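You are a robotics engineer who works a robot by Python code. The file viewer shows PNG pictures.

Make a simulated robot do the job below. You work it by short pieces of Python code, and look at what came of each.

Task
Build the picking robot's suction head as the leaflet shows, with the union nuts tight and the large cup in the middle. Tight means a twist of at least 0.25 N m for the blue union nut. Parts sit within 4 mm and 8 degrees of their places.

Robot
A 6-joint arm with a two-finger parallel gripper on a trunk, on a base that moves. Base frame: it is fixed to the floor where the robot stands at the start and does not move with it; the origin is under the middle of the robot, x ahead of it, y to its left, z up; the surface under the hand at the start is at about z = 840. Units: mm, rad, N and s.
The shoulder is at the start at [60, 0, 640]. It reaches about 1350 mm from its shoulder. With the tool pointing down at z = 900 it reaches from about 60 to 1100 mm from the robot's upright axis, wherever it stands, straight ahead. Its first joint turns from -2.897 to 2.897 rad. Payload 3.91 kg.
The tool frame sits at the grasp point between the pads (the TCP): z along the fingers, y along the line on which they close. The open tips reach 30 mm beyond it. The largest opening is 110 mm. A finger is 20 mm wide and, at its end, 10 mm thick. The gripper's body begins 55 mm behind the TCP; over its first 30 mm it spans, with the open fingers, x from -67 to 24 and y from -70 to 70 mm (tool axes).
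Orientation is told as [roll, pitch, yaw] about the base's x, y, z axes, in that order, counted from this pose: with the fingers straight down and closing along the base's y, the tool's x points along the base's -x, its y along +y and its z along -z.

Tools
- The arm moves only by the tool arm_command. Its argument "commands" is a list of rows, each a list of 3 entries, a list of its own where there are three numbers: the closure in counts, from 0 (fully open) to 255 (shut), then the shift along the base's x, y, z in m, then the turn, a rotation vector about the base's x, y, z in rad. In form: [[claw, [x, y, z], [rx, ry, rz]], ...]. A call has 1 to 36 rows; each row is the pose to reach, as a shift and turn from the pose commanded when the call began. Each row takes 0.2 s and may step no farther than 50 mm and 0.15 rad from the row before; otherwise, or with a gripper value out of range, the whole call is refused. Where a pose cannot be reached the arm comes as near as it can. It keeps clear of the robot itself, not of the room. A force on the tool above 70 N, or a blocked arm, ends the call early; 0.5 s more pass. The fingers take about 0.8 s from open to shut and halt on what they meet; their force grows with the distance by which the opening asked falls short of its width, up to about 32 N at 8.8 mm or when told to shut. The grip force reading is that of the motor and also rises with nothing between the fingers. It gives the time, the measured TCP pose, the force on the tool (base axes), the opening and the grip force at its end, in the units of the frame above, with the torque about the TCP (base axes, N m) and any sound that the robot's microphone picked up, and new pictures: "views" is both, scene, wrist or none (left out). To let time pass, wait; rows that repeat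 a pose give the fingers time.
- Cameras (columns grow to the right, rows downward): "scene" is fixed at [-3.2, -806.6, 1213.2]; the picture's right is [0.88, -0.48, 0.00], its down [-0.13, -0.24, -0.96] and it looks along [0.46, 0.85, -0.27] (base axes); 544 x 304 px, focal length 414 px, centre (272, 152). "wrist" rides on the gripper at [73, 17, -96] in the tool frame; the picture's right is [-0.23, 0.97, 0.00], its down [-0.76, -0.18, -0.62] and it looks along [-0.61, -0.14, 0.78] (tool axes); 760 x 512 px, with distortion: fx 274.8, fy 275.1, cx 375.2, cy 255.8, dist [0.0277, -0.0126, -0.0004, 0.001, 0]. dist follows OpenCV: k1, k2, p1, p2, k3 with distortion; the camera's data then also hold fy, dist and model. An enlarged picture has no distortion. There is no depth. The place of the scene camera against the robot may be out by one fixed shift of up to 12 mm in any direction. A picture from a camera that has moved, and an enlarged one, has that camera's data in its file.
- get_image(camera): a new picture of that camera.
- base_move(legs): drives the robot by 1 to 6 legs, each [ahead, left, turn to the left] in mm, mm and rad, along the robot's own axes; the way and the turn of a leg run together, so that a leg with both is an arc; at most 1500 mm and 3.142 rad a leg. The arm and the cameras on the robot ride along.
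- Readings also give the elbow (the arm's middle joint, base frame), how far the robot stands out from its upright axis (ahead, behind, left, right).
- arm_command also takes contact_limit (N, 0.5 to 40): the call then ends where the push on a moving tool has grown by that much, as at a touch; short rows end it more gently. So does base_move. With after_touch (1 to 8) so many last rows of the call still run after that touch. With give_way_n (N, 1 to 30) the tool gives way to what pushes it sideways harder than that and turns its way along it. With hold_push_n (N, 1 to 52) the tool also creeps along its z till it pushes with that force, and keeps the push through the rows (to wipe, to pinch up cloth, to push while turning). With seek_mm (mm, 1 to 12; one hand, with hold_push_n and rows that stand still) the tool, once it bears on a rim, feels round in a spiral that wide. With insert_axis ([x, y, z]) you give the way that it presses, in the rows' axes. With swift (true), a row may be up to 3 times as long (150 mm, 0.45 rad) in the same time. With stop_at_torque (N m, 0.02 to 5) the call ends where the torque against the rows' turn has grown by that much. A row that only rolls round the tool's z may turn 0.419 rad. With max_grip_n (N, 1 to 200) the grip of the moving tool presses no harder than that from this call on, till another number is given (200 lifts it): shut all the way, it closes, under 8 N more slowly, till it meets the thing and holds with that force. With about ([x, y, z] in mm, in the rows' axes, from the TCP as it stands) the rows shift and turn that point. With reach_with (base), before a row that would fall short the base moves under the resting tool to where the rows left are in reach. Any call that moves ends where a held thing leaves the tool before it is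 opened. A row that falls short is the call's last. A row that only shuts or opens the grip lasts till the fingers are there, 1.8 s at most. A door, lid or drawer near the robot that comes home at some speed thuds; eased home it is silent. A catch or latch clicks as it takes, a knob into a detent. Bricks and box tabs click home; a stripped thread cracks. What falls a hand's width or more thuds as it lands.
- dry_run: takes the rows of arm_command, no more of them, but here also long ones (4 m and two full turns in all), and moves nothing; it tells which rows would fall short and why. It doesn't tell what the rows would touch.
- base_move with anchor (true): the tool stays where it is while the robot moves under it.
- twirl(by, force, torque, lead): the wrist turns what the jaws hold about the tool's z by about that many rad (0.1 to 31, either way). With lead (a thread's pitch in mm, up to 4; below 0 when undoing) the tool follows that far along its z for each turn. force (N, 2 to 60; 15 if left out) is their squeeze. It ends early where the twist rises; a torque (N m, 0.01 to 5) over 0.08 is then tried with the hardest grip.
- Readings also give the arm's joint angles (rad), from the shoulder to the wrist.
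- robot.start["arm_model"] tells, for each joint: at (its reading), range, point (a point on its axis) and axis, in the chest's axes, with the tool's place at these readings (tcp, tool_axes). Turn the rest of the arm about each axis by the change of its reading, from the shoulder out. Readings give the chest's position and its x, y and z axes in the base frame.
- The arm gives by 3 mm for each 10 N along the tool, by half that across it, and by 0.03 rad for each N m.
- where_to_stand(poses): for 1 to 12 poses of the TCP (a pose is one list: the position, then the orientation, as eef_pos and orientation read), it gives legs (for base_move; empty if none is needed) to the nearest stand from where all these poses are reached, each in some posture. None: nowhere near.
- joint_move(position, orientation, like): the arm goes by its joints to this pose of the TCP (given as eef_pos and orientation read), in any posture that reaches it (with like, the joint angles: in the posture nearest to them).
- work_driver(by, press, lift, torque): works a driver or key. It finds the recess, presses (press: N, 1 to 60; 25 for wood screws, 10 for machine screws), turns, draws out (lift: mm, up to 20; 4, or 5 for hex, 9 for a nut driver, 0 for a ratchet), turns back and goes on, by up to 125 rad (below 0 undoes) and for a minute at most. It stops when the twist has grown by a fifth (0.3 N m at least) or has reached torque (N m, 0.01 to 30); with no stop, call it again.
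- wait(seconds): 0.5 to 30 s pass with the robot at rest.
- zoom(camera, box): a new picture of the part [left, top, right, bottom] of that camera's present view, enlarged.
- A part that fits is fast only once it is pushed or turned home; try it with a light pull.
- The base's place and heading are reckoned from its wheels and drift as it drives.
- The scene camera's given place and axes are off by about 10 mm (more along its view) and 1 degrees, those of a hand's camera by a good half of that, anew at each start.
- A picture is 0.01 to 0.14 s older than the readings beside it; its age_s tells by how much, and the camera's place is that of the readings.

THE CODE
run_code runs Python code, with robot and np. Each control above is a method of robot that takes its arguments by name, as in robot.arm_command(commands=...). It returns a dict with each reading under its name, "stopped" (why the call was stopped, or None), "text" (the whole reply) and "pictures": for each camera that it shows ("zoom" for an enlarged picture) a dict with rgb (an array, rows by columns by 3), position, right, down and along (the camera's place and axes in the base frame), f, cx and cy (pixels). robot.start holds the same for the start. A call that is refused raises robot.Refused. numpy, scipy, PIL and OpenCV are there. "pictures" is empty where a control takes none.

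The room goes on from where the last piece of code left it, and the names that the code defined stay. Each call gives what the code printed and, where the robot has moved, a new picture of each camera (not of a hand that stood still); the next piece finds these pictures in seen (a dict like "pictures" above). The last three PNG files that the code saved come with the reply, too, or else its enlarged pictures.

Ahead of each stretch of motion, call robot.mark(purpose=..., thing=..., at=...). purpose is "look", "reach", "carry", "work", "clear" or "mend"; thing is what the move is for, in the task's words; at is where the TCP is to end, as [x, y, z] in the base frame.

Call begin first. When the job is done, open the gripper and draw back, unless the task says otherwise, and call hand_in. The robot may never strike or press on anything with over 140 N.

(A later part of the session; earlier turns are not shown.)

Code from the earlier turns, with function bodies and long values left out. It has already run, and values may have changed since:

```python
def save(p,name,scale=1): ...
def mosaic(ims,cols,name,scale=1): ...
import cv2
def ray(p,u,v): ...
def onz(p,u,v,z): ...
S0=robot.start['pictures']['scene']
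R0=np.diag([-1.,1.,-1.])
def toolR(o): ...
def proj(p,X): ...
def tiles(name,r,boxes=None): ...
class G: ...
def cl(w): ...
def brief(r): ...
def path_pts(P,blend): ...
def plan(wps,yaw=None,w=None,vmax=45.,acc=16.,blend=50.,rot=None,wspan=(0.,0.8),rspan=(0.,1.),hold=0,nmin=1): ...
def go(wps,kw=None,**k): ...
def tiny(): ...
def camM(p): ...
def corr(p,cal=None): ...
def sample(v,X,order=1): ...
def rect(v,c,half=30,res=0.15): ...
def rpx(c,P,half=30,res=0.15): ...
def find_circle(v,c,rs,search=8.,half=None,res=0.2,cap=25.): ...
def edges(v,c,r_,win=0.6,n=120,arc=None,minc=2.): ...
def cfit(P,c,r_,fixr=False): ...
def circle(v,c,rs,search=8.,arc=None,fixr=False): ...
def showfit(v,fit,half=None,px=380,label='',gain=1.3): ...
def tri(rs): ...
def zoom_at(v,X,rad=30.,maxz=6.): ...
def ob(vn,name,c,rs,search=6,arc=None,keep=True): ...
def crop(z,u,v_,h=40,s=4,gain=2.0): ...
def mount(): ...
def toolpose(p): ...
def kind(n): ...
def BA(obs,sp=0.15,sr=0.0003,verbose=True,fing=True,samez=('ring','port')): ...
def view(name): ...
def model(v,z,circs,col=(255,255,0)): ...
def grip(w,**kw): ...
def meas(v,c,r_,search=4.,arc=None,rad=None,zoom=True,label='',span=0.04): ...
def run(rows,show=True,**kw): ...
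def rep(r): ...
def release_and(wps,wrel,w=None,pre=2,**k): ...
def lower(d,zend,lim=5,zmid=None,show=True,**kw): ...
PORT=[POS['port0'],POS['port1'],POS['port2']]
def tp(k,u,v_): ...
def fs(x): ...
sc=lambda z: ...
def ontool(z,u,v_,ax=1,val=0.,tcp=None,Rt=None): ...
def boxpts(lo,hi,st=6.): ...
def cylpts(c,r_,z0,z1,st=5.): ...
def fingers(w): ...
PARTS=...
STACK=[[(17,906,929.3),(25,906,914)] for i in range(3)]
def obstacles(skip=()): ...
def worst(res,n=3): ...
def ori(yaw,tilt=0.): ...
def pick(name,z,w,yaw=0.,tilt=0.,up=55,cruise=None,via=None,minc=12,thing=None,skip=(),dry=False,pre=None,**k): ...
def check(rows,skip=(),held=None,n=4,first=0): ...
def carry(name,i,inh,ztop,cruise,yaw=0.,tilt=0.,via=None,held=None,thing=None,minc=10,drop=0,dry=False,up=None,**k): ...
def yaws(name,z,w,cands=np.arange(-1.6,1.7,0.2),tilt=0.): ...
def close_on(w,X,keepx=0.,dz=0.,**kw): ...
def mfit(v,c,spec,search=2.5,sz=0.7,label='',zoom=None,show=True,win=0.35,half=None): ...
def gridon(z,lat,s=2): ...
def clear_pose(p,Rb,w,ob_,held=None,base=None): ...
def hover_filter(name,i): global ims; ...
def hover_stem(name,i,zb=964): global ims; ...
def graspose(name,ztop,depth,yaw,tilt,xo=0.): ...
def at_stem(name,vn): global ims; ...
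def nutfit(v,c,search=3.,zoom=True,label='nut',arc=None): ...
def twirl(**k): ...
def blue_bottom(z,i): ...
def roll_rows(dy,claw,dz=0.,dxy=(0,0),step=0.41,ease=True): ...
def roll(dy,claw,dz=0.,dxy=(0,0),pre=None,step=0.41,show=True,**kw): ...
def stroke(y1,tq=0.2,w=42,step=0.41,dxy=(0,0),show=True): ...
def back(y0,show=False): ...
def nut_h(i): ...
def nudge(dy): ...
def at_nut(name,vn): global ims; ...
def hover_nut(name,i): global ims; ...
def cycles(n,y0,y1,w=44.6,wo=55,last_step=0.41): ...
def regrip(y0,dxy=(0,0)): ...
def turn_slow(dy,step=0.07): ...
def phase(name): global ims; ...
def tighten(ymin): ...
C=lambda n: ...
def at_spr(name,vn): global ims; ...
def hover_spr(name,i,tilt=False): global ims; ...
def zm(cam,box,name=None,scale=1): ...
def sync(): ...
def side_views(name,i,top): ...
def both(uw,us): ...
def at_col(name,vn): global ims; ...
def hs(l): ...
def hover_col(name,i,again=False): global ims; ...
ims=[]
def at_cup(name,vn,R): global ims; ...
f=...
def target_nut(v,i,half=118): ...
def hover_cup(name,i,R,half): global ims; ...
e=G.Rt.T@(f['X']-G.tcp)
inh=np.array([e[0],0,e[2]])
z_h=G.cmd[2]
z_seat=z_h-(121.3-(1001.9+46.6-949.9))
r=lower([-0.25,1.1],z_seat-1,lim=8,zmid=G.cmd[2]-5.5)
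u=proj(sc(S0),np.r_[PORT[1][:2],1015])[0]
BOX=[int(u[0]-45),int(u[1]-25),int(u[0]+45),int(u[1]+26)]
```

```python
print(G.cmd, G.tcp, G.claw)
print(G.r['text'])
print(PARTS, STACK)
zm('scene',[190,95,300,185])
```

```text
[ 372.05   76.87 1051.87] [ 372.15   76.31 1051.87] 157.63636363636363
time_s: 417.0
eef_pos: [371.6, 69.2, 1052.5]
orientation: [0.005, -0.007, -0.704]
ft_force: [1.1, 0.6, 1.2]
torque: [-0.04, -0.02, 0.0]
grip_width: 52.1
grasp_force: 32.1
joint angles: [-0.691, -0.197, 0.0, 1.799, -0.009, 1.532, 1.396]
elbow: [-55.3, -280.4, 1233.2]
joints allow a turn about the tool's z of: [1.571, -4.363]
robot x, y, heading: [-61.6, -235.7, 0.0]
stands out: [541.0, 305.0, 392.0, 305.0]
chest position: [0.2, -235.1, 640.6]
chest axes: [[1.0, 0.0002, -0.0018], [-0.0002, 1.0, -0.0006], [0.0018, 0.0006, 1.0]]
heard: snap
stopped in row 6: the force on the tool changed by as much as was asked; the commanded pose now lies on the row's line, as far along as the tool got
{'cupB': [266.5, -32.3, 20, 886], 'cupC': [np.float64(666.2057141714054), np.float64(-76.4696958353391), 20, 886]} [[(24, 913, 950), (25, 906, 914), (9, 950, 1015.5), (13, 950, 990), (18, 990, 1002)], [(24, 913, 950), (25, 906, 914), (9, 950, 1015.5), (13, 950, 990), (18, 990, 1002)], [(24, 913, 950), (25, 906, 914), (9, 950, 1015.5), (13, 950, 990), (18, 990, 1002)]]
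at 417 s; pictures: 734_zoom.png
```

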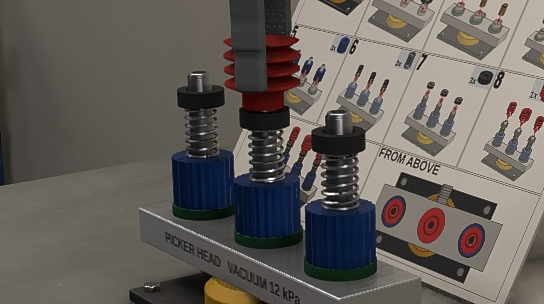

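```python
z=zm('scene',[225,108,262,135])
```

```text
at 417 s; pictures: 735_zoom.png
```

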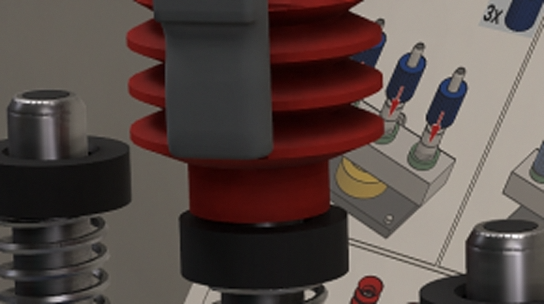

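```python
robot.mark(purpose='work',thing='large cup',at=(G.cmd-[0,0,4]).tolist())
z0=G.cmd[2]
r=run([[G.claw,[0,0,-0.002],[0,0,0]],[G.claw,[0,0,-0.004],[0,0,0]],[G.claw,[0,0,-0.005],[0,0,0]]],contact_limit=14)
print(G.cmd, r['text'])
z=zm('scene',[225,108,262,135])
```

```text
t417.9 tcp [ 373.95   75.23 1051.45] err [ 1.9  -1.64  4.58] rpy [0.005, -0.003, -0.702] F [-0.4, 1.2, 13.1] T [0.04, 0.01, 0.0] w 52.1 gf 32.0  
[ 372.05   76.87 1046.87] time_s: 417.9
eef_pos: [371.7, 69.0, 1052.5]
orientation: [0.003, -0.005, -0.705]
ft_force: [-0.4, 1.2, 13.1]
torque: [0.04, 0.01, 0.0]
grip_width: 52.1
grasp_force: 32.0
joint angles: [-0.689, -0.195, 0.0, 1.799, -0.005, 1.531, 1.393]
elbow: [-55.3, -280.4, 1233.2]
joints allow a turn about the tool's z of: [1.571, -4.363]
robot x, y, heading: [-61.6, -235.7, 0.0]
stands out: [542.0, 305.0, 391.0, 305.0]
chest position: [-0.2, -235.2, 640.6]
chest axes: [[1.0, 0.0003, -0.0012], [-0.0003, 1.0, -0.0005], [0.0012, 0.0005, 1.0]]
at 418 s; pictures: scene, wrist, 738_zoom.png
```

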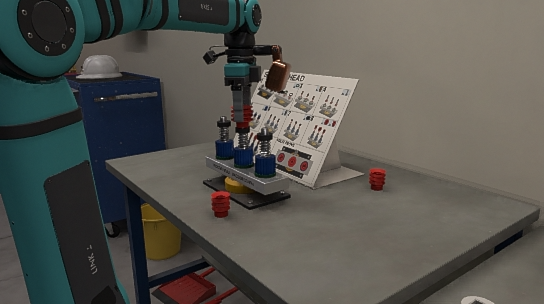

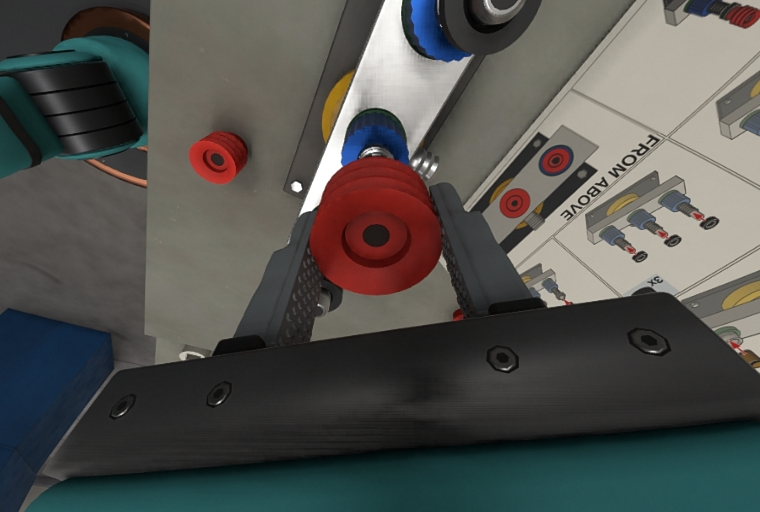

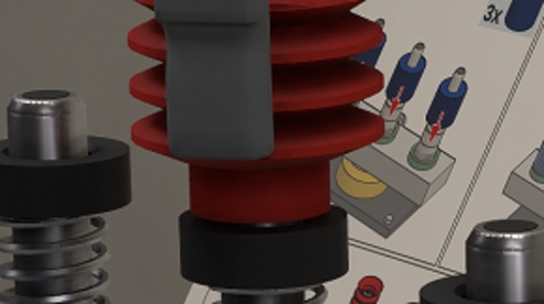

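```python
robot.mark(purpose='work',thing='large cup',at=[372.05,76.87,1053.6])
r=run([[G.claw,[0,0,0.004],[0,0,0]],[G.claw,[0,0,0.0068],[0,0,0]]])
print(G.cmd)
z=zm('scene',[225,108,262,135])
```

```text
t418.6 tcp [ 372.56   76.22 1051.77] err [ 0.51 -0.65 -1.9 ] rpy [0.003, -0.006, -0.703] F [0.0, -0.1, -3.4] T [-0.08, 0.01, 0.01] w 52.1 gf 31.8  
[ 372.05   76.87 1053.67]
at 419 s; pictures: scene, wrist, 742_zoom.png
```

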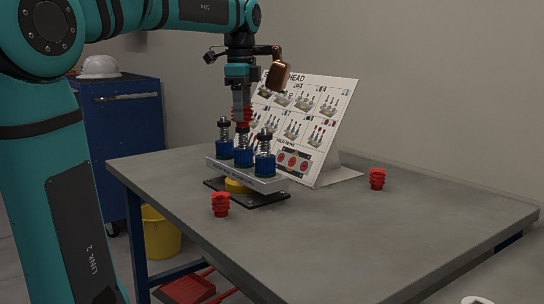

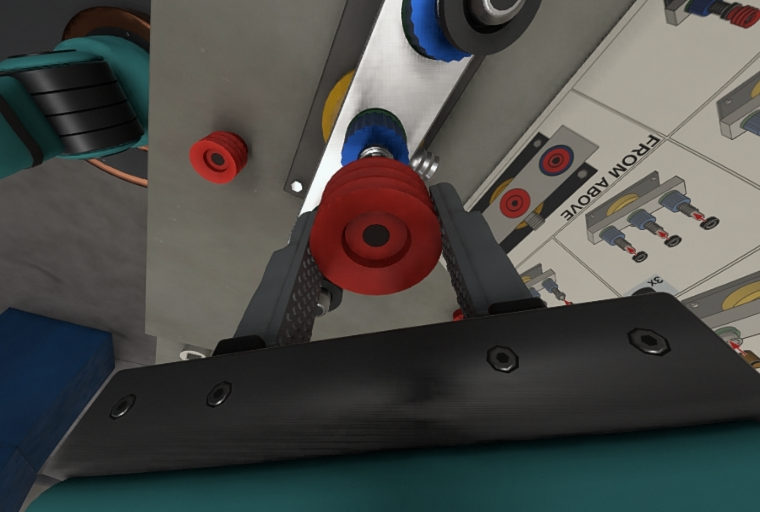

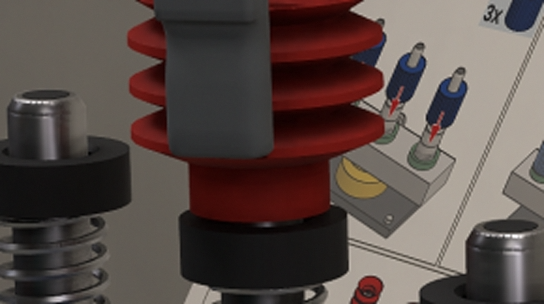

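```python
STACK[1].append((27,1002,1052))
yaws('cupB',888,58,cands=np.arange(-1.8,-0.3,0.1))
print()
yaws('cupC',888,58,cands=np.arange(-1.8,0.3,0.2))
```

```text
-1.8 [(('fing', 'bar'), 21), (('cam', 'port1'), 25), (('body', 'port0'), 34)]
   -1.7 [(('fing', 'bar'), 20), (('cam', 'port1'), 31), (('body', 'port0'), 35)]
   -1.6 [(('fing', 'bar'), 20), (('body', 'port0'), 36), (('cam', 'port1'), 38)]
   -1.5 [(('fing', 'bar'), 21), (('body', 'port0'), 38), (('cam', 'port1'), 47)]
   -1.4 [(('fing', 'bar'), 21), (('body', 'port0'), 39), (('cam', 'port1'), 57)]
   -1.3 [(('fing', 'bar'), 21), (('body', 'port0'), 38), (('lamp', 'bar'), 55)]
   -1.2 [(('fing', 'bar'), 20), (('body', 'port0'), 36), (('lamp', 'bar'), 49)]
   -1.1 [(('fing', 'bar'), 20), (('body', 'port0'), 34), (('lamp', 'bar'), 44)]
   -1.0 [(('fing', 'bar'), 21), (('body', 'port0'), 34), (('lamp', 'bar'), 37)]
   -0.9 [(('fing', 'bar'), 22), (('lamp', 'bar'), 31), (('body', 'port0'), 35)]
   -0.8 [(('fing', 'bar'), 23), (('lamp', 'bar'), 26), (('body', 'port0'), 37)]
   -0.7 [(('lamp', 'bar'), 23), (('fing', 'bar'), 25), (('body', 'port0'), 40)]
   -0.6 [(('lamp', 'bar'), 22), (('fing', 'bar'), 27), (('body', 'port0'), 43)]
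   -0.5 [(('lamp', 'port0'), 17), (('fing', 'bar'), 29), (('body', 'port0'), 41)]
   -0.4 [(('lamp', 'port0'), 8), (('fing', 'bar'), 32), (('body', 'port0'), 41)]

   -1.8 [(('hub', 'leaflet'), 35), (('cam', 'leaflet'), 45), (('body', 'leaflet'), 48)]
   -1.6 [(('cam', 'leaflet'), 31), (('hub', 'leaflet'), 35), (('wrist', 'leaflet'), 54)]
   -1.4 [(('cam', 'leaflet'), 16), (('hub', 'leaflet'), 35), (('wrist', 'leaflet'), 54)]
   -1.2 [(('cam', 'leaflet'), 2), (('hub', 'leaflet'), 35), (('wrist', 'leaflet'), 54)]
   -1.0 [(('cam', 'leaflet'), 1), (('hub', 'leaflet'), 35), (('wrist', 'leaflet'), 54)]
   -0.8 [(('cam', 'leaflet'), 1), (('hub', 'leaflet'), 35), (('wrist', 'leaflet'), 54)]
   -0.6 [(('cam', 'leaflet'), 2), (('hub', 'leaflet'), 35), (('wrist', 'leaflet'), 54)]
   -0.4 [(('cam', 'leaflet'), 13), (('hub', 'leaflet'), 35), (('body', 'leaflet'), 47)]
   -0.2 [(('cam', 'leaflet'), 32), (('hub', 'leaflet'), 35), (('body', 'leaflet'), 39)]
   -0.0 [(('body', 'leaflet'), 34), (('hub', 'leaflet'), 35), (('cam', 'leaflet'), 50)]
   0.2 [(('hub', 'leaflet'), 35), (('body', 'leaflet'), 35), (('fing', 'lbase'), 53)]
at 419 s; pictures: none, as the robot has not moved
```

```python
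robot.mark(purpose='clear',thing='large cup',at=(G.cmd-[0,0,1]).tolist())
r=run([[cl(68),[0,0,-0.001],[0,0,0]]])
x,y=PARTS['cupB'][:2]
pick('cupB',888,58,yaw=-1.2,thing='small cup',skip=['port1'],cruise=1108,via=[[x+10,y+10,1108],[x,y,985]],dry=True,blend=45,wspan=(.3,.7))
rows=plan([np.r_[G.cmd[:2],1108],[x+10,y+10,1108],[x,y,985],[x,y,888]],rot=ori(-1.2),w=58,acc=12,vmax=45,blend=45,rspan=(.2,.75),wspan=(.3,.7))
check(rows,['cupB'],first=2,n=6)
for rw in rows: print((G.cmd+np.array(rw[1])*1000).round(0), round(rw[2][2],2), round(110*(1-rw[0]/255)))
z=zm('scene',[225,100,262,135])
```

```text
t419.2 tcp [ 372.94   75.11 1053.08] err [ 0.89 -1.76  0.42] rpy [0.002, -0.008, -0.703] F [0.3, 0.7, 0.6] T [0.05, 0.02, 0.01] w 68.2 gf 0.0  
12 rows; clearance fing-bar 20 (row 11), body-port0 36 (row 10), fing-port2 48 (row 0), lamp-bar 49 (row 11)
NOT RUN
12 rows; clearance fing-port1 7 (row 2), fing-bar 20 (row 11), body-port0 36 (row 10), lamp-bar 49 (row 11), fing-port0 50 (row 8), body-port1 59 (row 7)
[ 372.   77. 1061.] -0.0 68
[ 371.   76. 1081.] -0.0 68
[ 357.   61. 1104.] -0.0 68
[ 327.   30. 1108.] -0.07 68
[ 296.   -2. 1106.] -0.17 66
[ 275.  -24. 1076.] -0.28 63
[ 270.  -28. 1032.] -0.38 60
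[268. -31. 988.] -0.49 58
[267. -32. 945.] -0.5 58
[266. -32. 914.] -0.5 58
[266. -32. 895.] -0.5 58
[266. -32. 888.] -0.5 58
at 419 s; pictures: scene, wrist, 746_zoom.png
```

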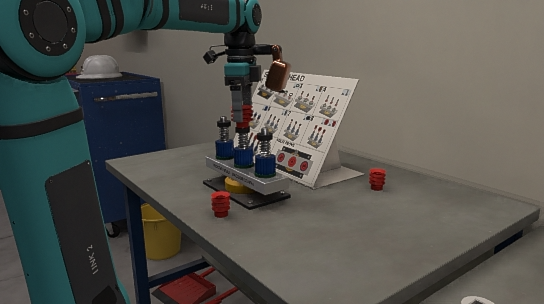

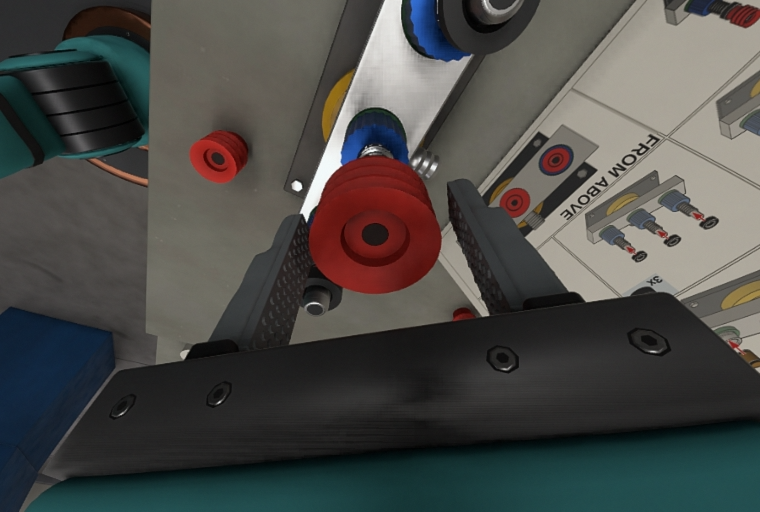

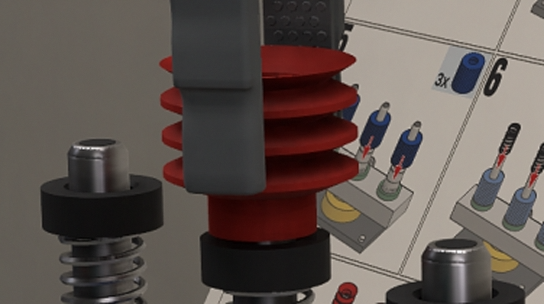

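```python
kw_=dict(yaw=-1.2,thing='small cup',skip=['port1'],cruise=1120,via=[[x+4,y+4,1105],[x,y,985]],blend=38,wspan=(.3,.7))
rows=plan([np.r_[G.cmd[:2],1120],[x+4,y+4,1105],[x,y,985],[x,y,888]],rot=ori(-1.2),w=58,acc=12,vmax=45,blend=38,rspan=(.2,.75),wspan=(.3,.7))
for rw in rows: print((G.cmd+np.array(rw[1])*1000).round(0), round(rw[2][2],2), round(110*(1-rw[0]/255)))
c=check(rows,['cupB'],first=3,n=4)
if c>12:
    r=pick('cupB',888,58,**kw_)
    f=at_cup('cupB','cB',19.96)
```

```text
[ 372.   77. 1061.] -0.0 68
[ 372.   77. 1080.] -0.0 68
[ 366.   71. 1108.] -0.0 68
[ 339.   43. 1115.] -0.04 68
[ 310.   13. 1111.] -0.14 67
[ 282.  -17. 1102.] -0.23 64
[ 269.  -30. 1066.] -0.33 62
[ 268.  -31. 1024.] -0.42 59
[267. -32. 982.] -0.5 58
[266. -32. 942.] -0.5 58
[266. -32. 913.] -0.5 58
[266. -32. 895.] -0.5 58
[266. -32. 888.] -0.5 58
13 rows; clearance fing-bar 20 (row 12), fing-port1 28 (row 3), body-port0 36 (row 11), lamp-bar 49 (row 12)
13 rows; clearance fing-bar 20 (row 12), body-port0 36 (row 11), fing-port2 48 (row 0), lamp-bar 49 (row 12)
t422.7 tcp [267.44 -34.5  888.7 ] err [ 0.94 -2.2   0.7 ] rpy [0.0, -0.003, -1.201] F [-0.5, 0.0, 0.2] T [-0.03, 0.02, -0.05] w 58.0 gf 0.1  
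cup at z guess [267.35 -33.3  886.3 ] r 20.05 by size [267.3  -33.   886.71] n 119
[1.46 0.41 1.99] [1.17 0.34 2.39]
at 423 s; pictures: scene, wrist, a.png
```

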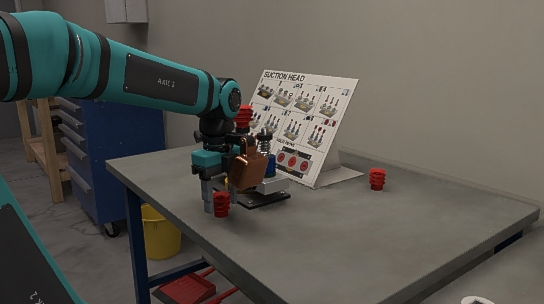

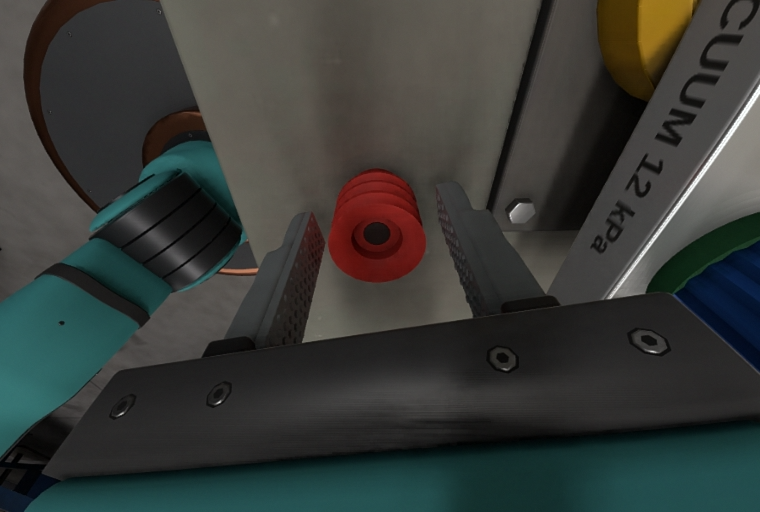

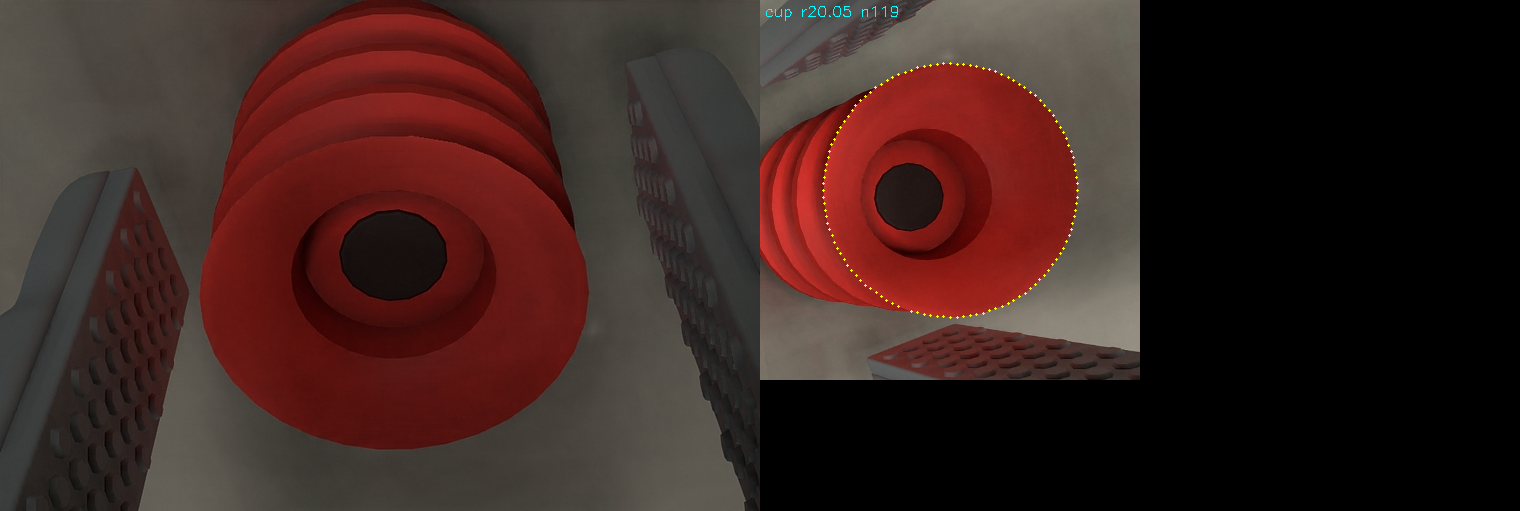

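```python
e=G.Rt.T@(f['X']-G.tcp)
r,d=close_on(28,f['X'],keepx=None)
inh=np.array([e[0],0,e[2]])
ZT=1015.5+9+46.5
kw_=dict(yaw=-1.2,held=(20,1,48),thing='small cup',drop=22,via=[[285,110,1105]],up=1050,blend=50)
carry('cupB',2,inh,ZT,1100,dry=True,**kw_)
Rb=ori(-1.2); ph=np.r_[PORT[2][:2],ZT]-Rb.as_matrix()@R0@inh
rows=plan([np.r_[G.cmd[:2],1050],[285,110,1105],np.r_[ph[:2],1100],ph],rot=Rb,acc=12,vmax=45,blend=50)
for rw in rows: print((G.cmd+np.array(rw[1])*1000).round(0))
check(rows,['cupB'],held=(20,1,48),n=6)
tiny()
```

```text
t423.3 tcp [266.96 -33.16 886.56] err [ 0.46 -0.86 -1.44] rpy [-0.001, -0.002, -1.2] F [0.4, 0.6, 0.2] T [-0.01, 0.05, -0.01] w 38.8 gf 32.3  {'mean force': [-0.53, -0.1, 0.35]}
13 rows; clearance held-port1 31 (row 9), fing-port1 35 (row 8), fing-bar 35 (row 0), body-port0 36 (row 0)
NOT RUN
[266. -32. 896.]
[266. -32. 915.]
[266. -32. 946.]
[266. -32. 987.]
[ 267.  -27. 1029.]
[ 271.   -0. 1061.]
[ 276.   38. 1077.]
[ 282.   77. 1092.]
[ 299.  115. 1102.]
[ 328.  142. 1102.]
[ 351.  159. 1094.]
[ 358.  164. 1080.]
[ 358.  164. 1073.]
13 rows; clearance held-port2 10 (row 12), fing-port2 28 (row 12), held-port1 31 (row 9), fing-port1 35 (row 8), fing-bar 35 (row 0), body-port0 36 (row 0)
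at 423 s; pictures: scene, wrist, n.png
```

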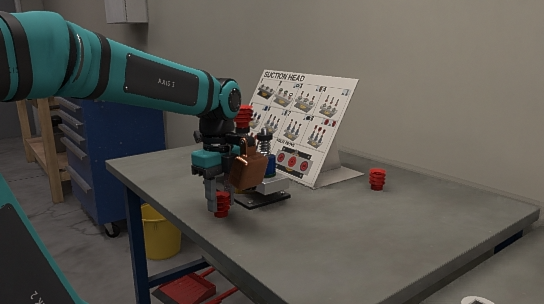

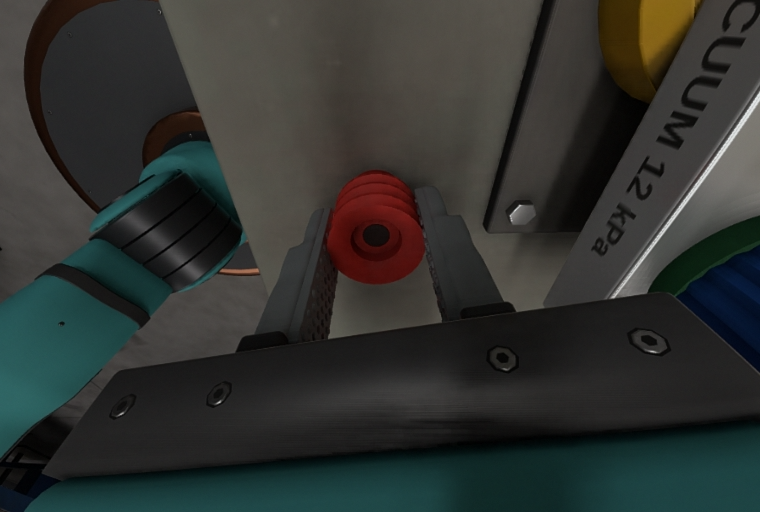

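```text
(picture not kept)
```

```python
r=carry('cupB',2,inh,ZT,1100,**kw_)
dn=hover_cup('hB',2,19.96,95)
```

```text
13 rows; clearance held-port1 31 (row 9), fing-port1 35 (row 8), fing-bar 35 (row 0), body-port0 36 (row 0)
t427.3 tcp [ 359.02  161.11 1072.94] err [ 0.8  -2.96 -0.04] rpy [-0.002, -0.003, -1.201] F [-0.2, 0.0, -0.3] T [-0.03, 0.01, -0.03] w 38.6 gf 31.9  
cup at z guess [ 358.72  161.57 1070.95] r 20.15 by size [ 358.62  162.22 1071.8 ] n 105
nut [358.39 162.25 949.9 ] r 23.473 amp 0.47 by size [358.38 162.31 950.11] 221
in hand [1.18 0.03 1.14] nut-cup [  -0.24    0.1  -121.69] [  -0.23    0.03 -121.9 ] cmd frame [357.58 165.27 950.15]
at 427 s; pictures: scene, wrist, a.png
```

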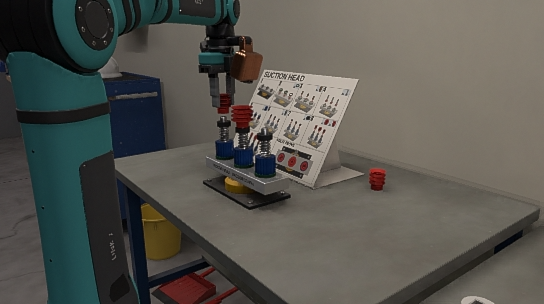

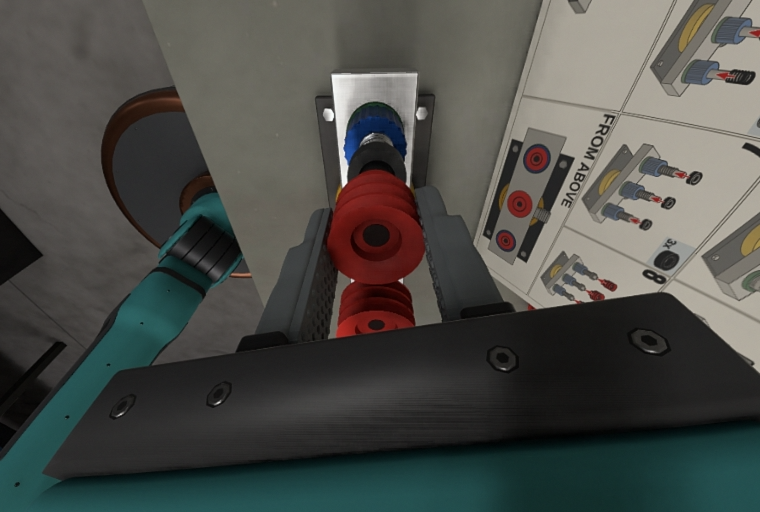

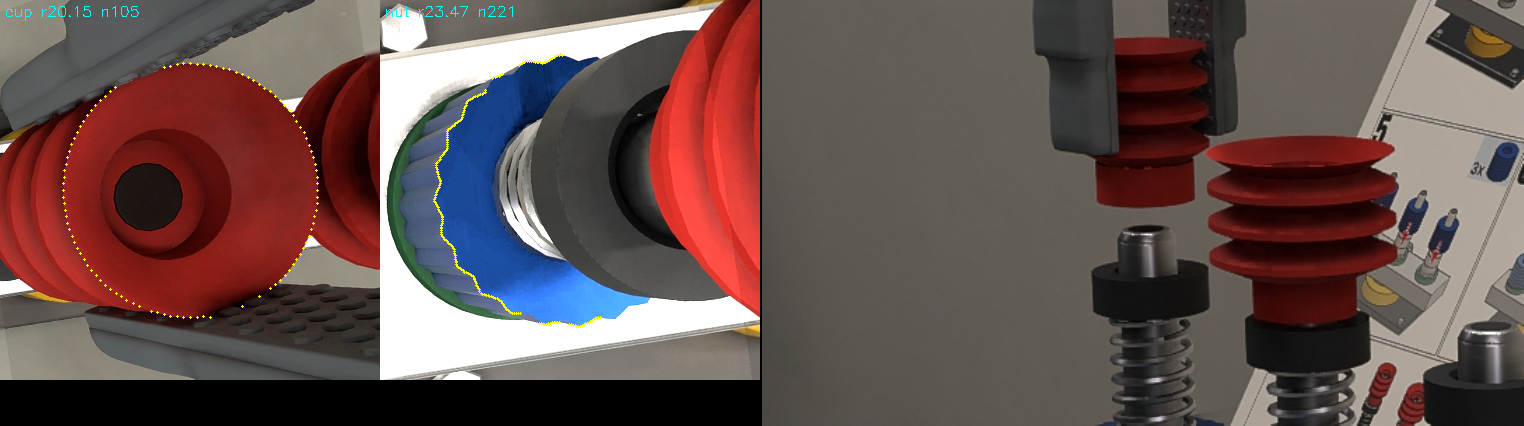

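```python
zs_=G.cmd[2]-(-dn[2]-98.6); print(zs_)
r=lower(dn[:2]*0.8,zs_-3.5,lim=13,zmid=G.cmd[2]-5.5)
print(G.cmd)
u=proj(sc(S0),np.r_[PORT[2][:2],1020])[0]
z=zm('scene',[int(u[0]-24),int(u[1]-16),int(u[0]+24),int(u[1]+16)])
```

```text
1049.8943056109406
t429.5 tcp [ 358.64  164.66 1052.69] err [ 0.61  0.51 -0.02] rpy [-0.004, -0.002, -1.2] F [-0.2, -0.1, 1.1] T [0.02, 0.07, -0.03] w 38.6 gf 31.7 stopped in row 7: the force on the tool changed by as much as was aske {'heard': 'snap'}
[ 358.03  164.15 1052.72]
at 429 s; pictures: scene, wrist, 763_zoom.png
```

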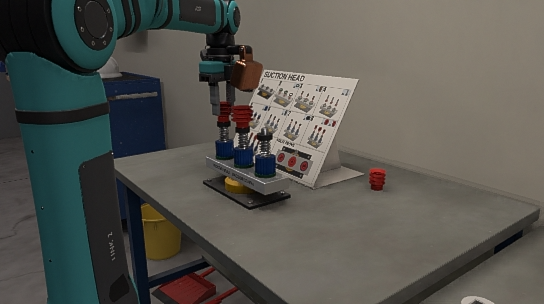

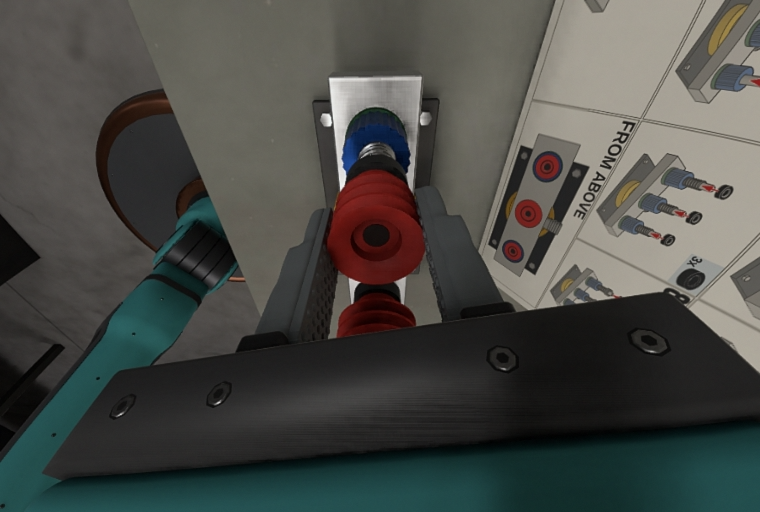

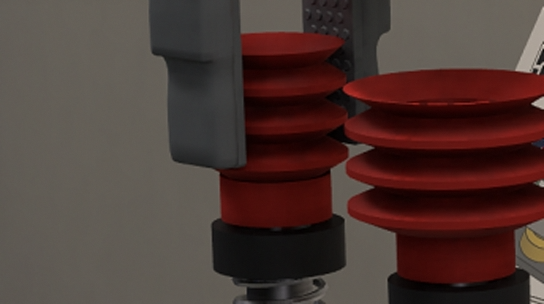

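```python
robot.mark(purpose='work',thing='small cup',at=(G.cmd+[0,0,1.8]).tolist())
r=run([[G.claw,[0,0,0.0018],[0,0,0]]])
z=zm('scene',[int(u[0]-24),int(u[1]-16),int(u[0]+24),int(u[1]+16)])
```

```text
t429.8 tcp [ 358.84  164.25 1052.71] err [ 0.81  0.11 -1.81] rpy [-0.003, -0.002, -1.201] F [0.2, 1.6, -3.3] T [0.07, 0.01, -0.03] w 38.6 gf 32.1
at 430 s; pictures: scene, wrist, 767_zoom.png
```

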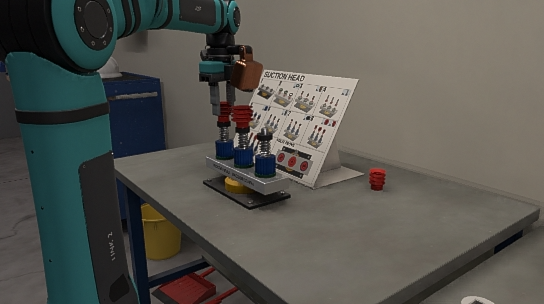

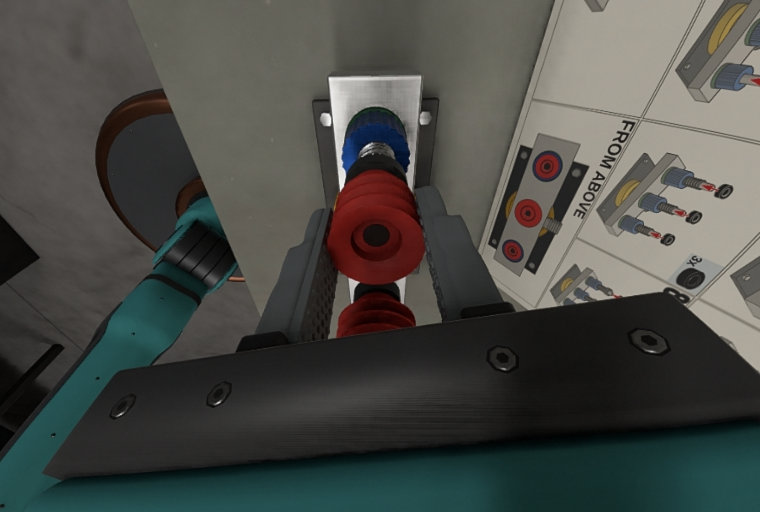

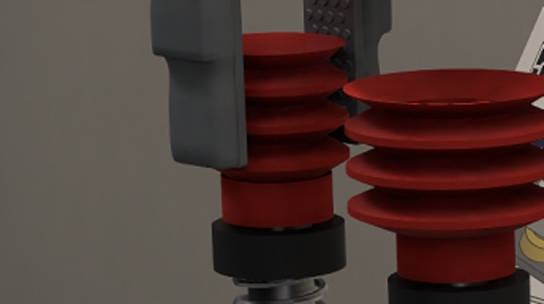

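```python
robot.mark(purpose='clear',thing='small cup',at=(G.cmd-[0,0,1]).tolist())
r=run([[cl(58),[0,0,-0.001],[0,0,0]]])
STACK[2].append((20,1002,1052))
x,y=PARTS['cupC'][:2]
for yw in (0.,0.1):
  for via in ([[450,-40,1120],[x-15,y-25,1040],[x,y,960]],[[470,-70,1115],[x-5,y-20,1020],[x,y,950]],[[520,-95,1110],[x,y-15,1000],[x,y,945]]):
    rows=plan([np.r_[G.cmd[:2],1122]]+via+[[x,y,888]],rot=ori(yw),w=58,acc=12,vmax=45,blend=38,rspan=(.15,.6),wspan=(.3,.7))
    c=check(rows,['cupC'],first=3,n=6)
tiny()
```

```text
t430.4 tcp [ 358.7   162.89 1053.05] err [ 0.67 -1.26 -0.47] rpy [0.003, -0.008, -1.203] F [1.1, 0.2, 0.1] T [-0.02, 0.0, 0.02] w 57.6 gf 0.2  
23 rows; clearance fing-port2 25 (row 3), body-leaflet 31 (row 20), hub-leaflet 35 (row 22), fing-port1 39 (row 6), cam-leaflet 50 (row 22), fing-leaflet 52 (row 18)
23 rows; clearance fing-port2 25 (row 3), body-leaflet 31 (row 20), hub-leaflet 35 (row 22), fing-port1 37 (row 6), cam-leaflet 50 (row 22), fing-lbase 53 (row 22)
23 rows; clearance fing-port2 24 (row 3), body-leaflet 31 (row 20), hub-leaflet 35 (row 22), fing-port1 36 (row 6), cam-leaflet 50 (row 22), fing-lbase 53 (row 22)
25 rows; clearance fing-port2 22 (row 3), body-leaflet 33 (row 22), hub-leaflet 35 (row 24), fing-port1 39 (row 6), lamp-leaflet 48 (row 14), fing-leaflet 51 (row 20)
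25 rows; clearance fing-port2 22 (row 3), body-leaflet 32 (row 22), hub-leaflet 35 (row 24), fing-port1 37 (row 7), fing-leaflet 53 (row 20), fing-lbase 53 (row 24)
25 rows; clearance fing-port2 21 (row 3), body-leaflet 33 (row 22), hub-leaflet 35 (row 24), fing-port1 36 (row 7), fing-lbase 53 (row 24), fing-leaflet 53 (row 20)
at 430 s; pictures: scene, wrist, n.png
```

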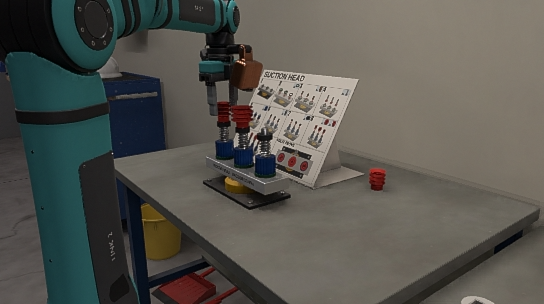

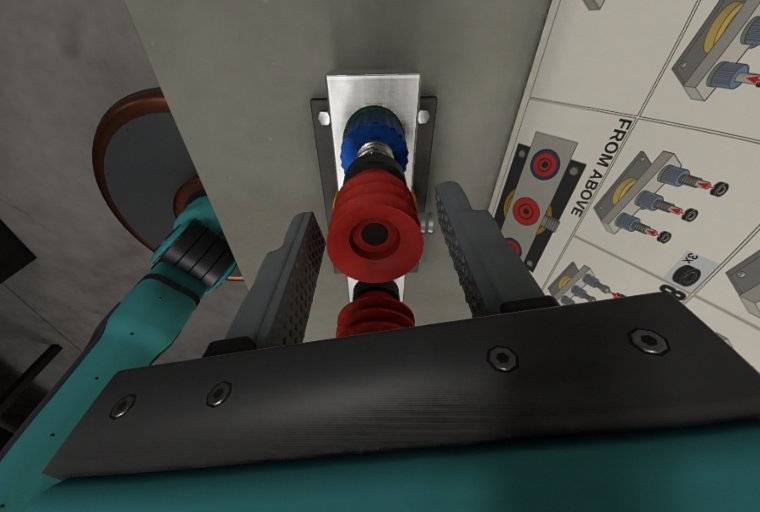

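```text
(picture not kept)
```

```python
via=[[470,-70,1115],[x-5,y-20,1020],[x,y,950]]
rows=plan([np.r_[G.cmd[:2],1122]]+via+[[x,y,888]],rot=ori(0.),w=58,acc=12,vmax=45,blend=38,rspan=(.12,.75),wspan=(.3,.7))
c=check(rows,['cupC'],first=3,n=7)
if c>18:
    r=pick('cupC',888,58,yaw=0.,thing='small cup',skip=['port2'],cruise=1122,via=via,blend=38,rspan=(.12,.75),wspan=(.3,.7),minc=18)
    if r: f=at_cup('cupC','cC',19.96)
```

```text
18 rows; clearance body-leaflet 31 (row 15), fing-port2 35 (row 3), hub-leaflet 35 (row 17), fing-port1 37 (row 5), cam-leaflet 50 (row 17), fing-lbase 53 (row 17), fing-leaflet 54 (row 14)
18 rows; clearance body-leaflet 31 (row 15), hub-leaflet 35 (row 17), fing-port1 37 (row 5), lamp-port1 44 (row 0)
t434.5 tcp [666.03 -77.91 887.02] err [-0.18 -1.44 -0.98] rpy [0.007, -0.002, 0.003] F [0.5, 0.0, 1.0] T [0.03, -0.01, 0.0] w 57.6 gf 0.1  
cup at z guess [668.28 -74.8  886.3 ] r 19.79 by size [668.89 -74.9  885.52] n 120
[-2.87  3.    1.53] [-2.26  3.1   0.75]
at 435 s; pictures: scene, wrist, a.png
```

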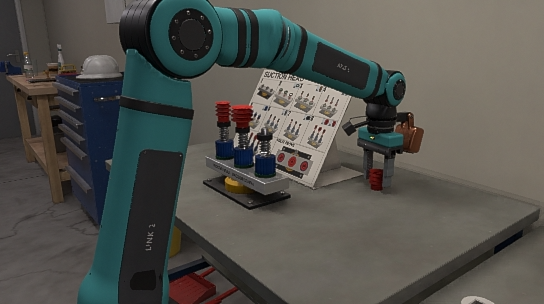

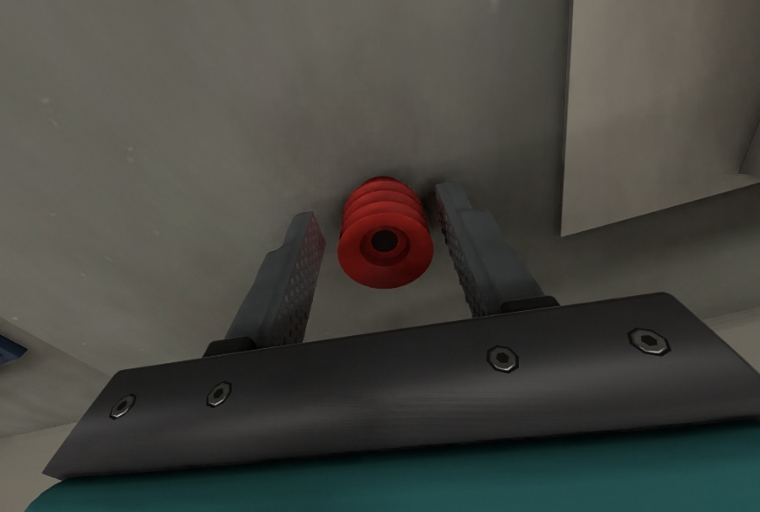

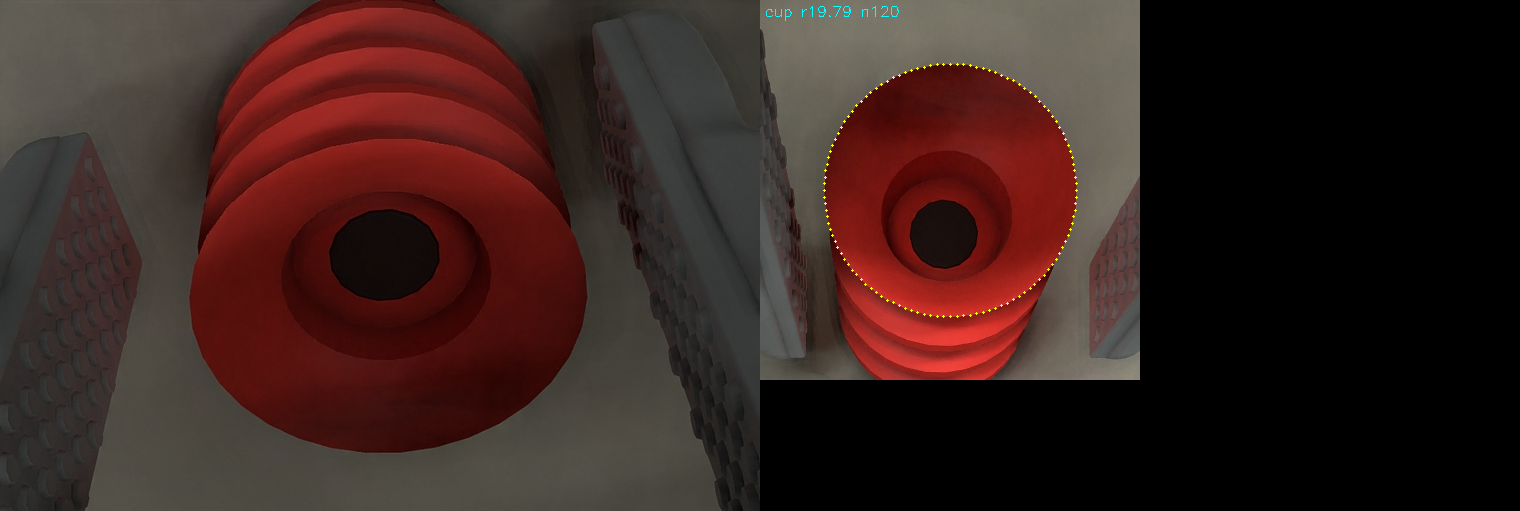

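```python
e=G.Rt.T@(f['X']-G.tcp)
r,d=close_on(28,f['X'],keepx=0.)
v=view('cC2'); ims=[]; fc=meas(v,G.tcp+G.Rt@np.array([0,0,e[2]]),19.96,label='cup',search=3,rad=32)
e2=G.Rt.T@(fc['X']-G.tcp); print(d,e2)
inh=np.array([e2[0],0,e2[2]])
for via,up in (([[600,-105,1040],[470,-70,1098]],945),([[560,-95,1070]],950),([[520,-85,1095]],960)):
    Rb=ori(0.); ph=np.r_[PORT[0][:2],ZT]-Rb.as_matrix()@R0@inh
    rows=plan([np.r_[G.cmd[:2],up]]+via+[np.r_[ph[:2],1100],ph],rot=Rb,acc=12,vmax=45,blend=45)
    check(rows,['cupC'],held=(20,1,48),n=7)
tiny()
```

```text
t435.2 tcp [668.76 -74.26 887.48] err [-0.31 -0.8  -0.54] rpy [0.007, -0.001, 0.002] F [0.4, 0.7, -0.3] T [0.0, -0.02, -0.03] w 39.2 gf 31.9  
cup at z guess [670.63 -74.19 885.95] r 20.02 by size [670.44 -74.15 886.2 ] n 109
[2.86 3.   0.02] [-1.68  0.1   1.28]
14 rows; clearance held-port0 9 (row 13), fing-port0 27 (row 13), body-leaflet 28 (row 1), hub-leaflet 32 (row 1), fing-port1 41 (row 12), cam-leaflet 47 (row 0), wrist-leaflet 52 (row 1)
13 rows; clearance held-port0 9 (row 12), fing-port0 27 (row 12), body-leaflet 28 (row 2), hub-leaflet 32 (row 1), fing-port1 41 (row 11), cam-leaflet 47 (row 0), wrist-leaflet 52 (row 1)
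14 rows; clearance held-port0 9 (row 13), body-leaflet 27 (row 3), fing-port0 27 (row 13), hub-leaflet 32 (row 2), fing-port1 41 (row 12), cam-leaflet 47 (row 0), wrist-leaflet 51 (row 3)
at 435 s; pictures: scene, wrist, n.png
```

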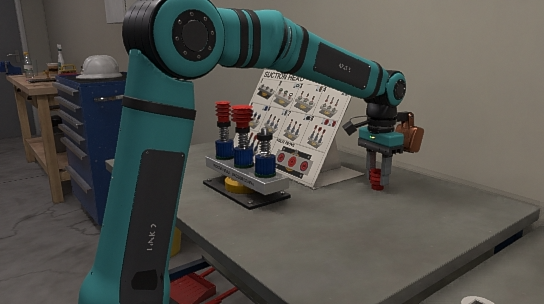

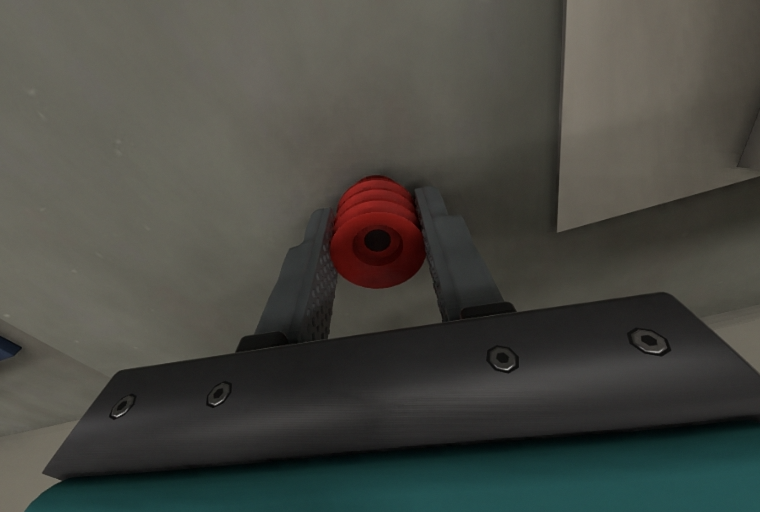

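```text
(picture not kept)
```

```python
r=carry('cupC',0,inh,ZT,1100,yaw=0.,held=(20,1,48),thing='small cup',drop=20,via=[[560,-95,1070]],up=950,blend=45)
dn=hover_cup('hC',0,19.96,95)
```

```text
13 rows; clearance body-leaflet 28 (row 2), hub-leaflet 32 (row 1), fing-port1 34 (row 12), held-port1 43 (row 12)
t438.9 tcp [ 384.75  -13.33 1071.54] err [ 0.92 -0.68 -0.74] rpy [0.008, -0.001, 0.003] F [1.0, -0.3, 0.0] T [0.0, 0.03, 0.0] w 39.2 gf 32.2  
cup at z guess [ 386.45  -13.23 1070.27] r 19.95 by size [ 386.47  -13.23 1070.24] n 107
nut [386.19 -11.79 949.9 ] r 23.466 amp 0.47 by size [386.14 -11.79 950.04] 222
in hand [-1.72  0.08  1.31] nut-cup [  -0.33    1.45 -120.19] [  -0.28    1.44 -120.34] cmd frame [385.22 -11.1  950.78]
at 439 s; pictures: scene, wrist, a.png
```

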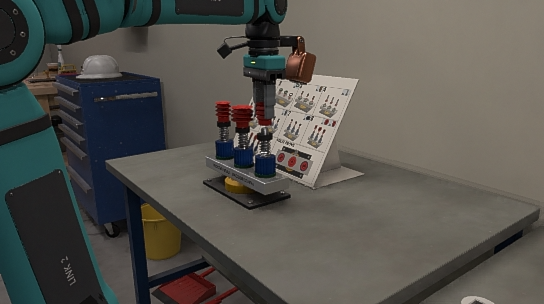

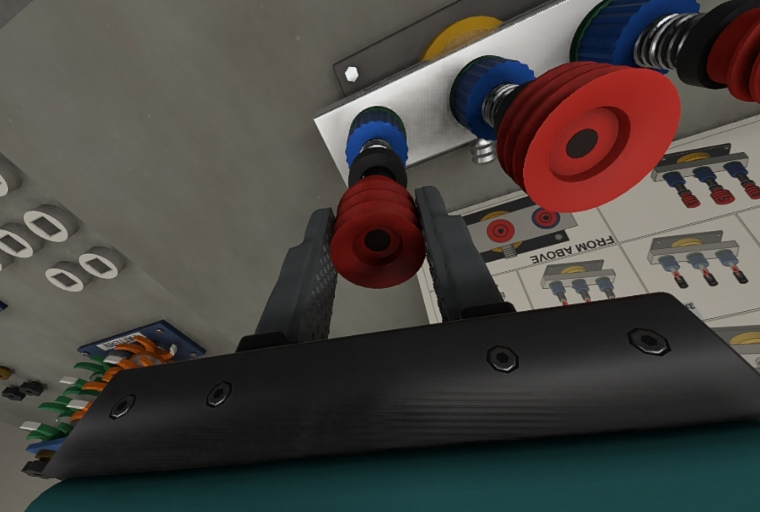

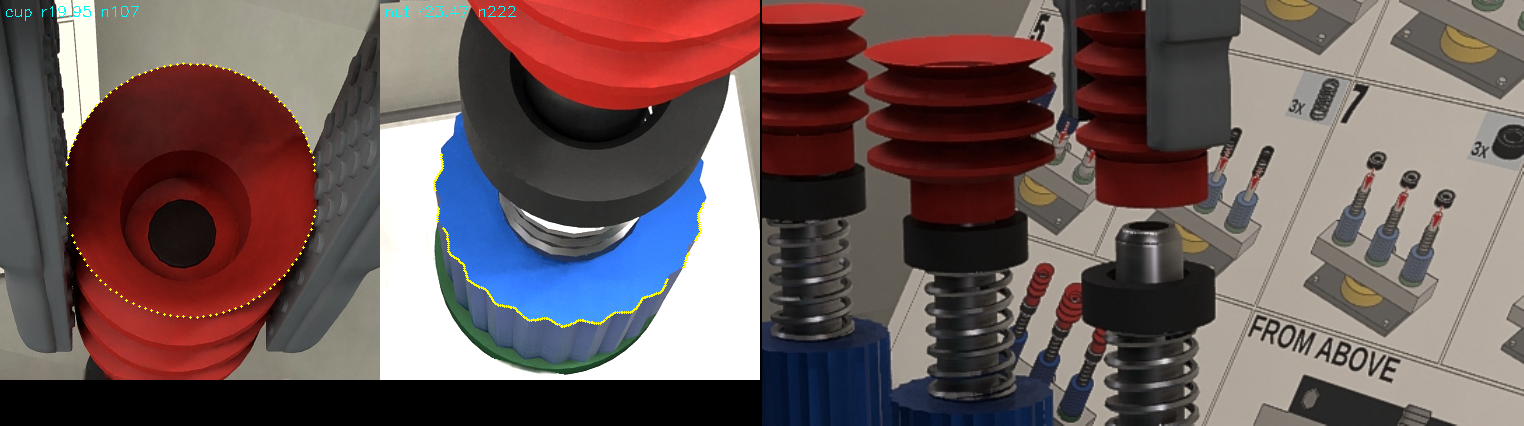

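```python
zs_=G.cmd[2]-(-dn[2]-98.6); print(zs_)
r=lower(dn[:2]*0.75,zs_-3.5,lim=13,zmid=G.cmd[2]-4.5)
print(G.cmd)
u=proj(sc(S0),np.r_[PORT[0][:2],1020])[0]
z=zm('scene',[int(u[0]-24),int(u[1]-16),int(u[0]+24),int(u[1]+16)])
```

```text
1050.686742614233
t440.9 tcp [ 383.89  -12.37 1051.96] err [ 0.31 -0.81 -0.03] rpy [0.006, -0.003, 0.004] F [0.1, -0.3, -0.1] T [0.0, -0.07, 0.02] w 39.2 gf 32.4 stopped in row 6: the force on the tool changed by as much as was aske {'heard': 'snap'}
[ 383.58  -11.56 1051.98]
at 441 s; pictures: scene, wrist, 788_zoom.png
```

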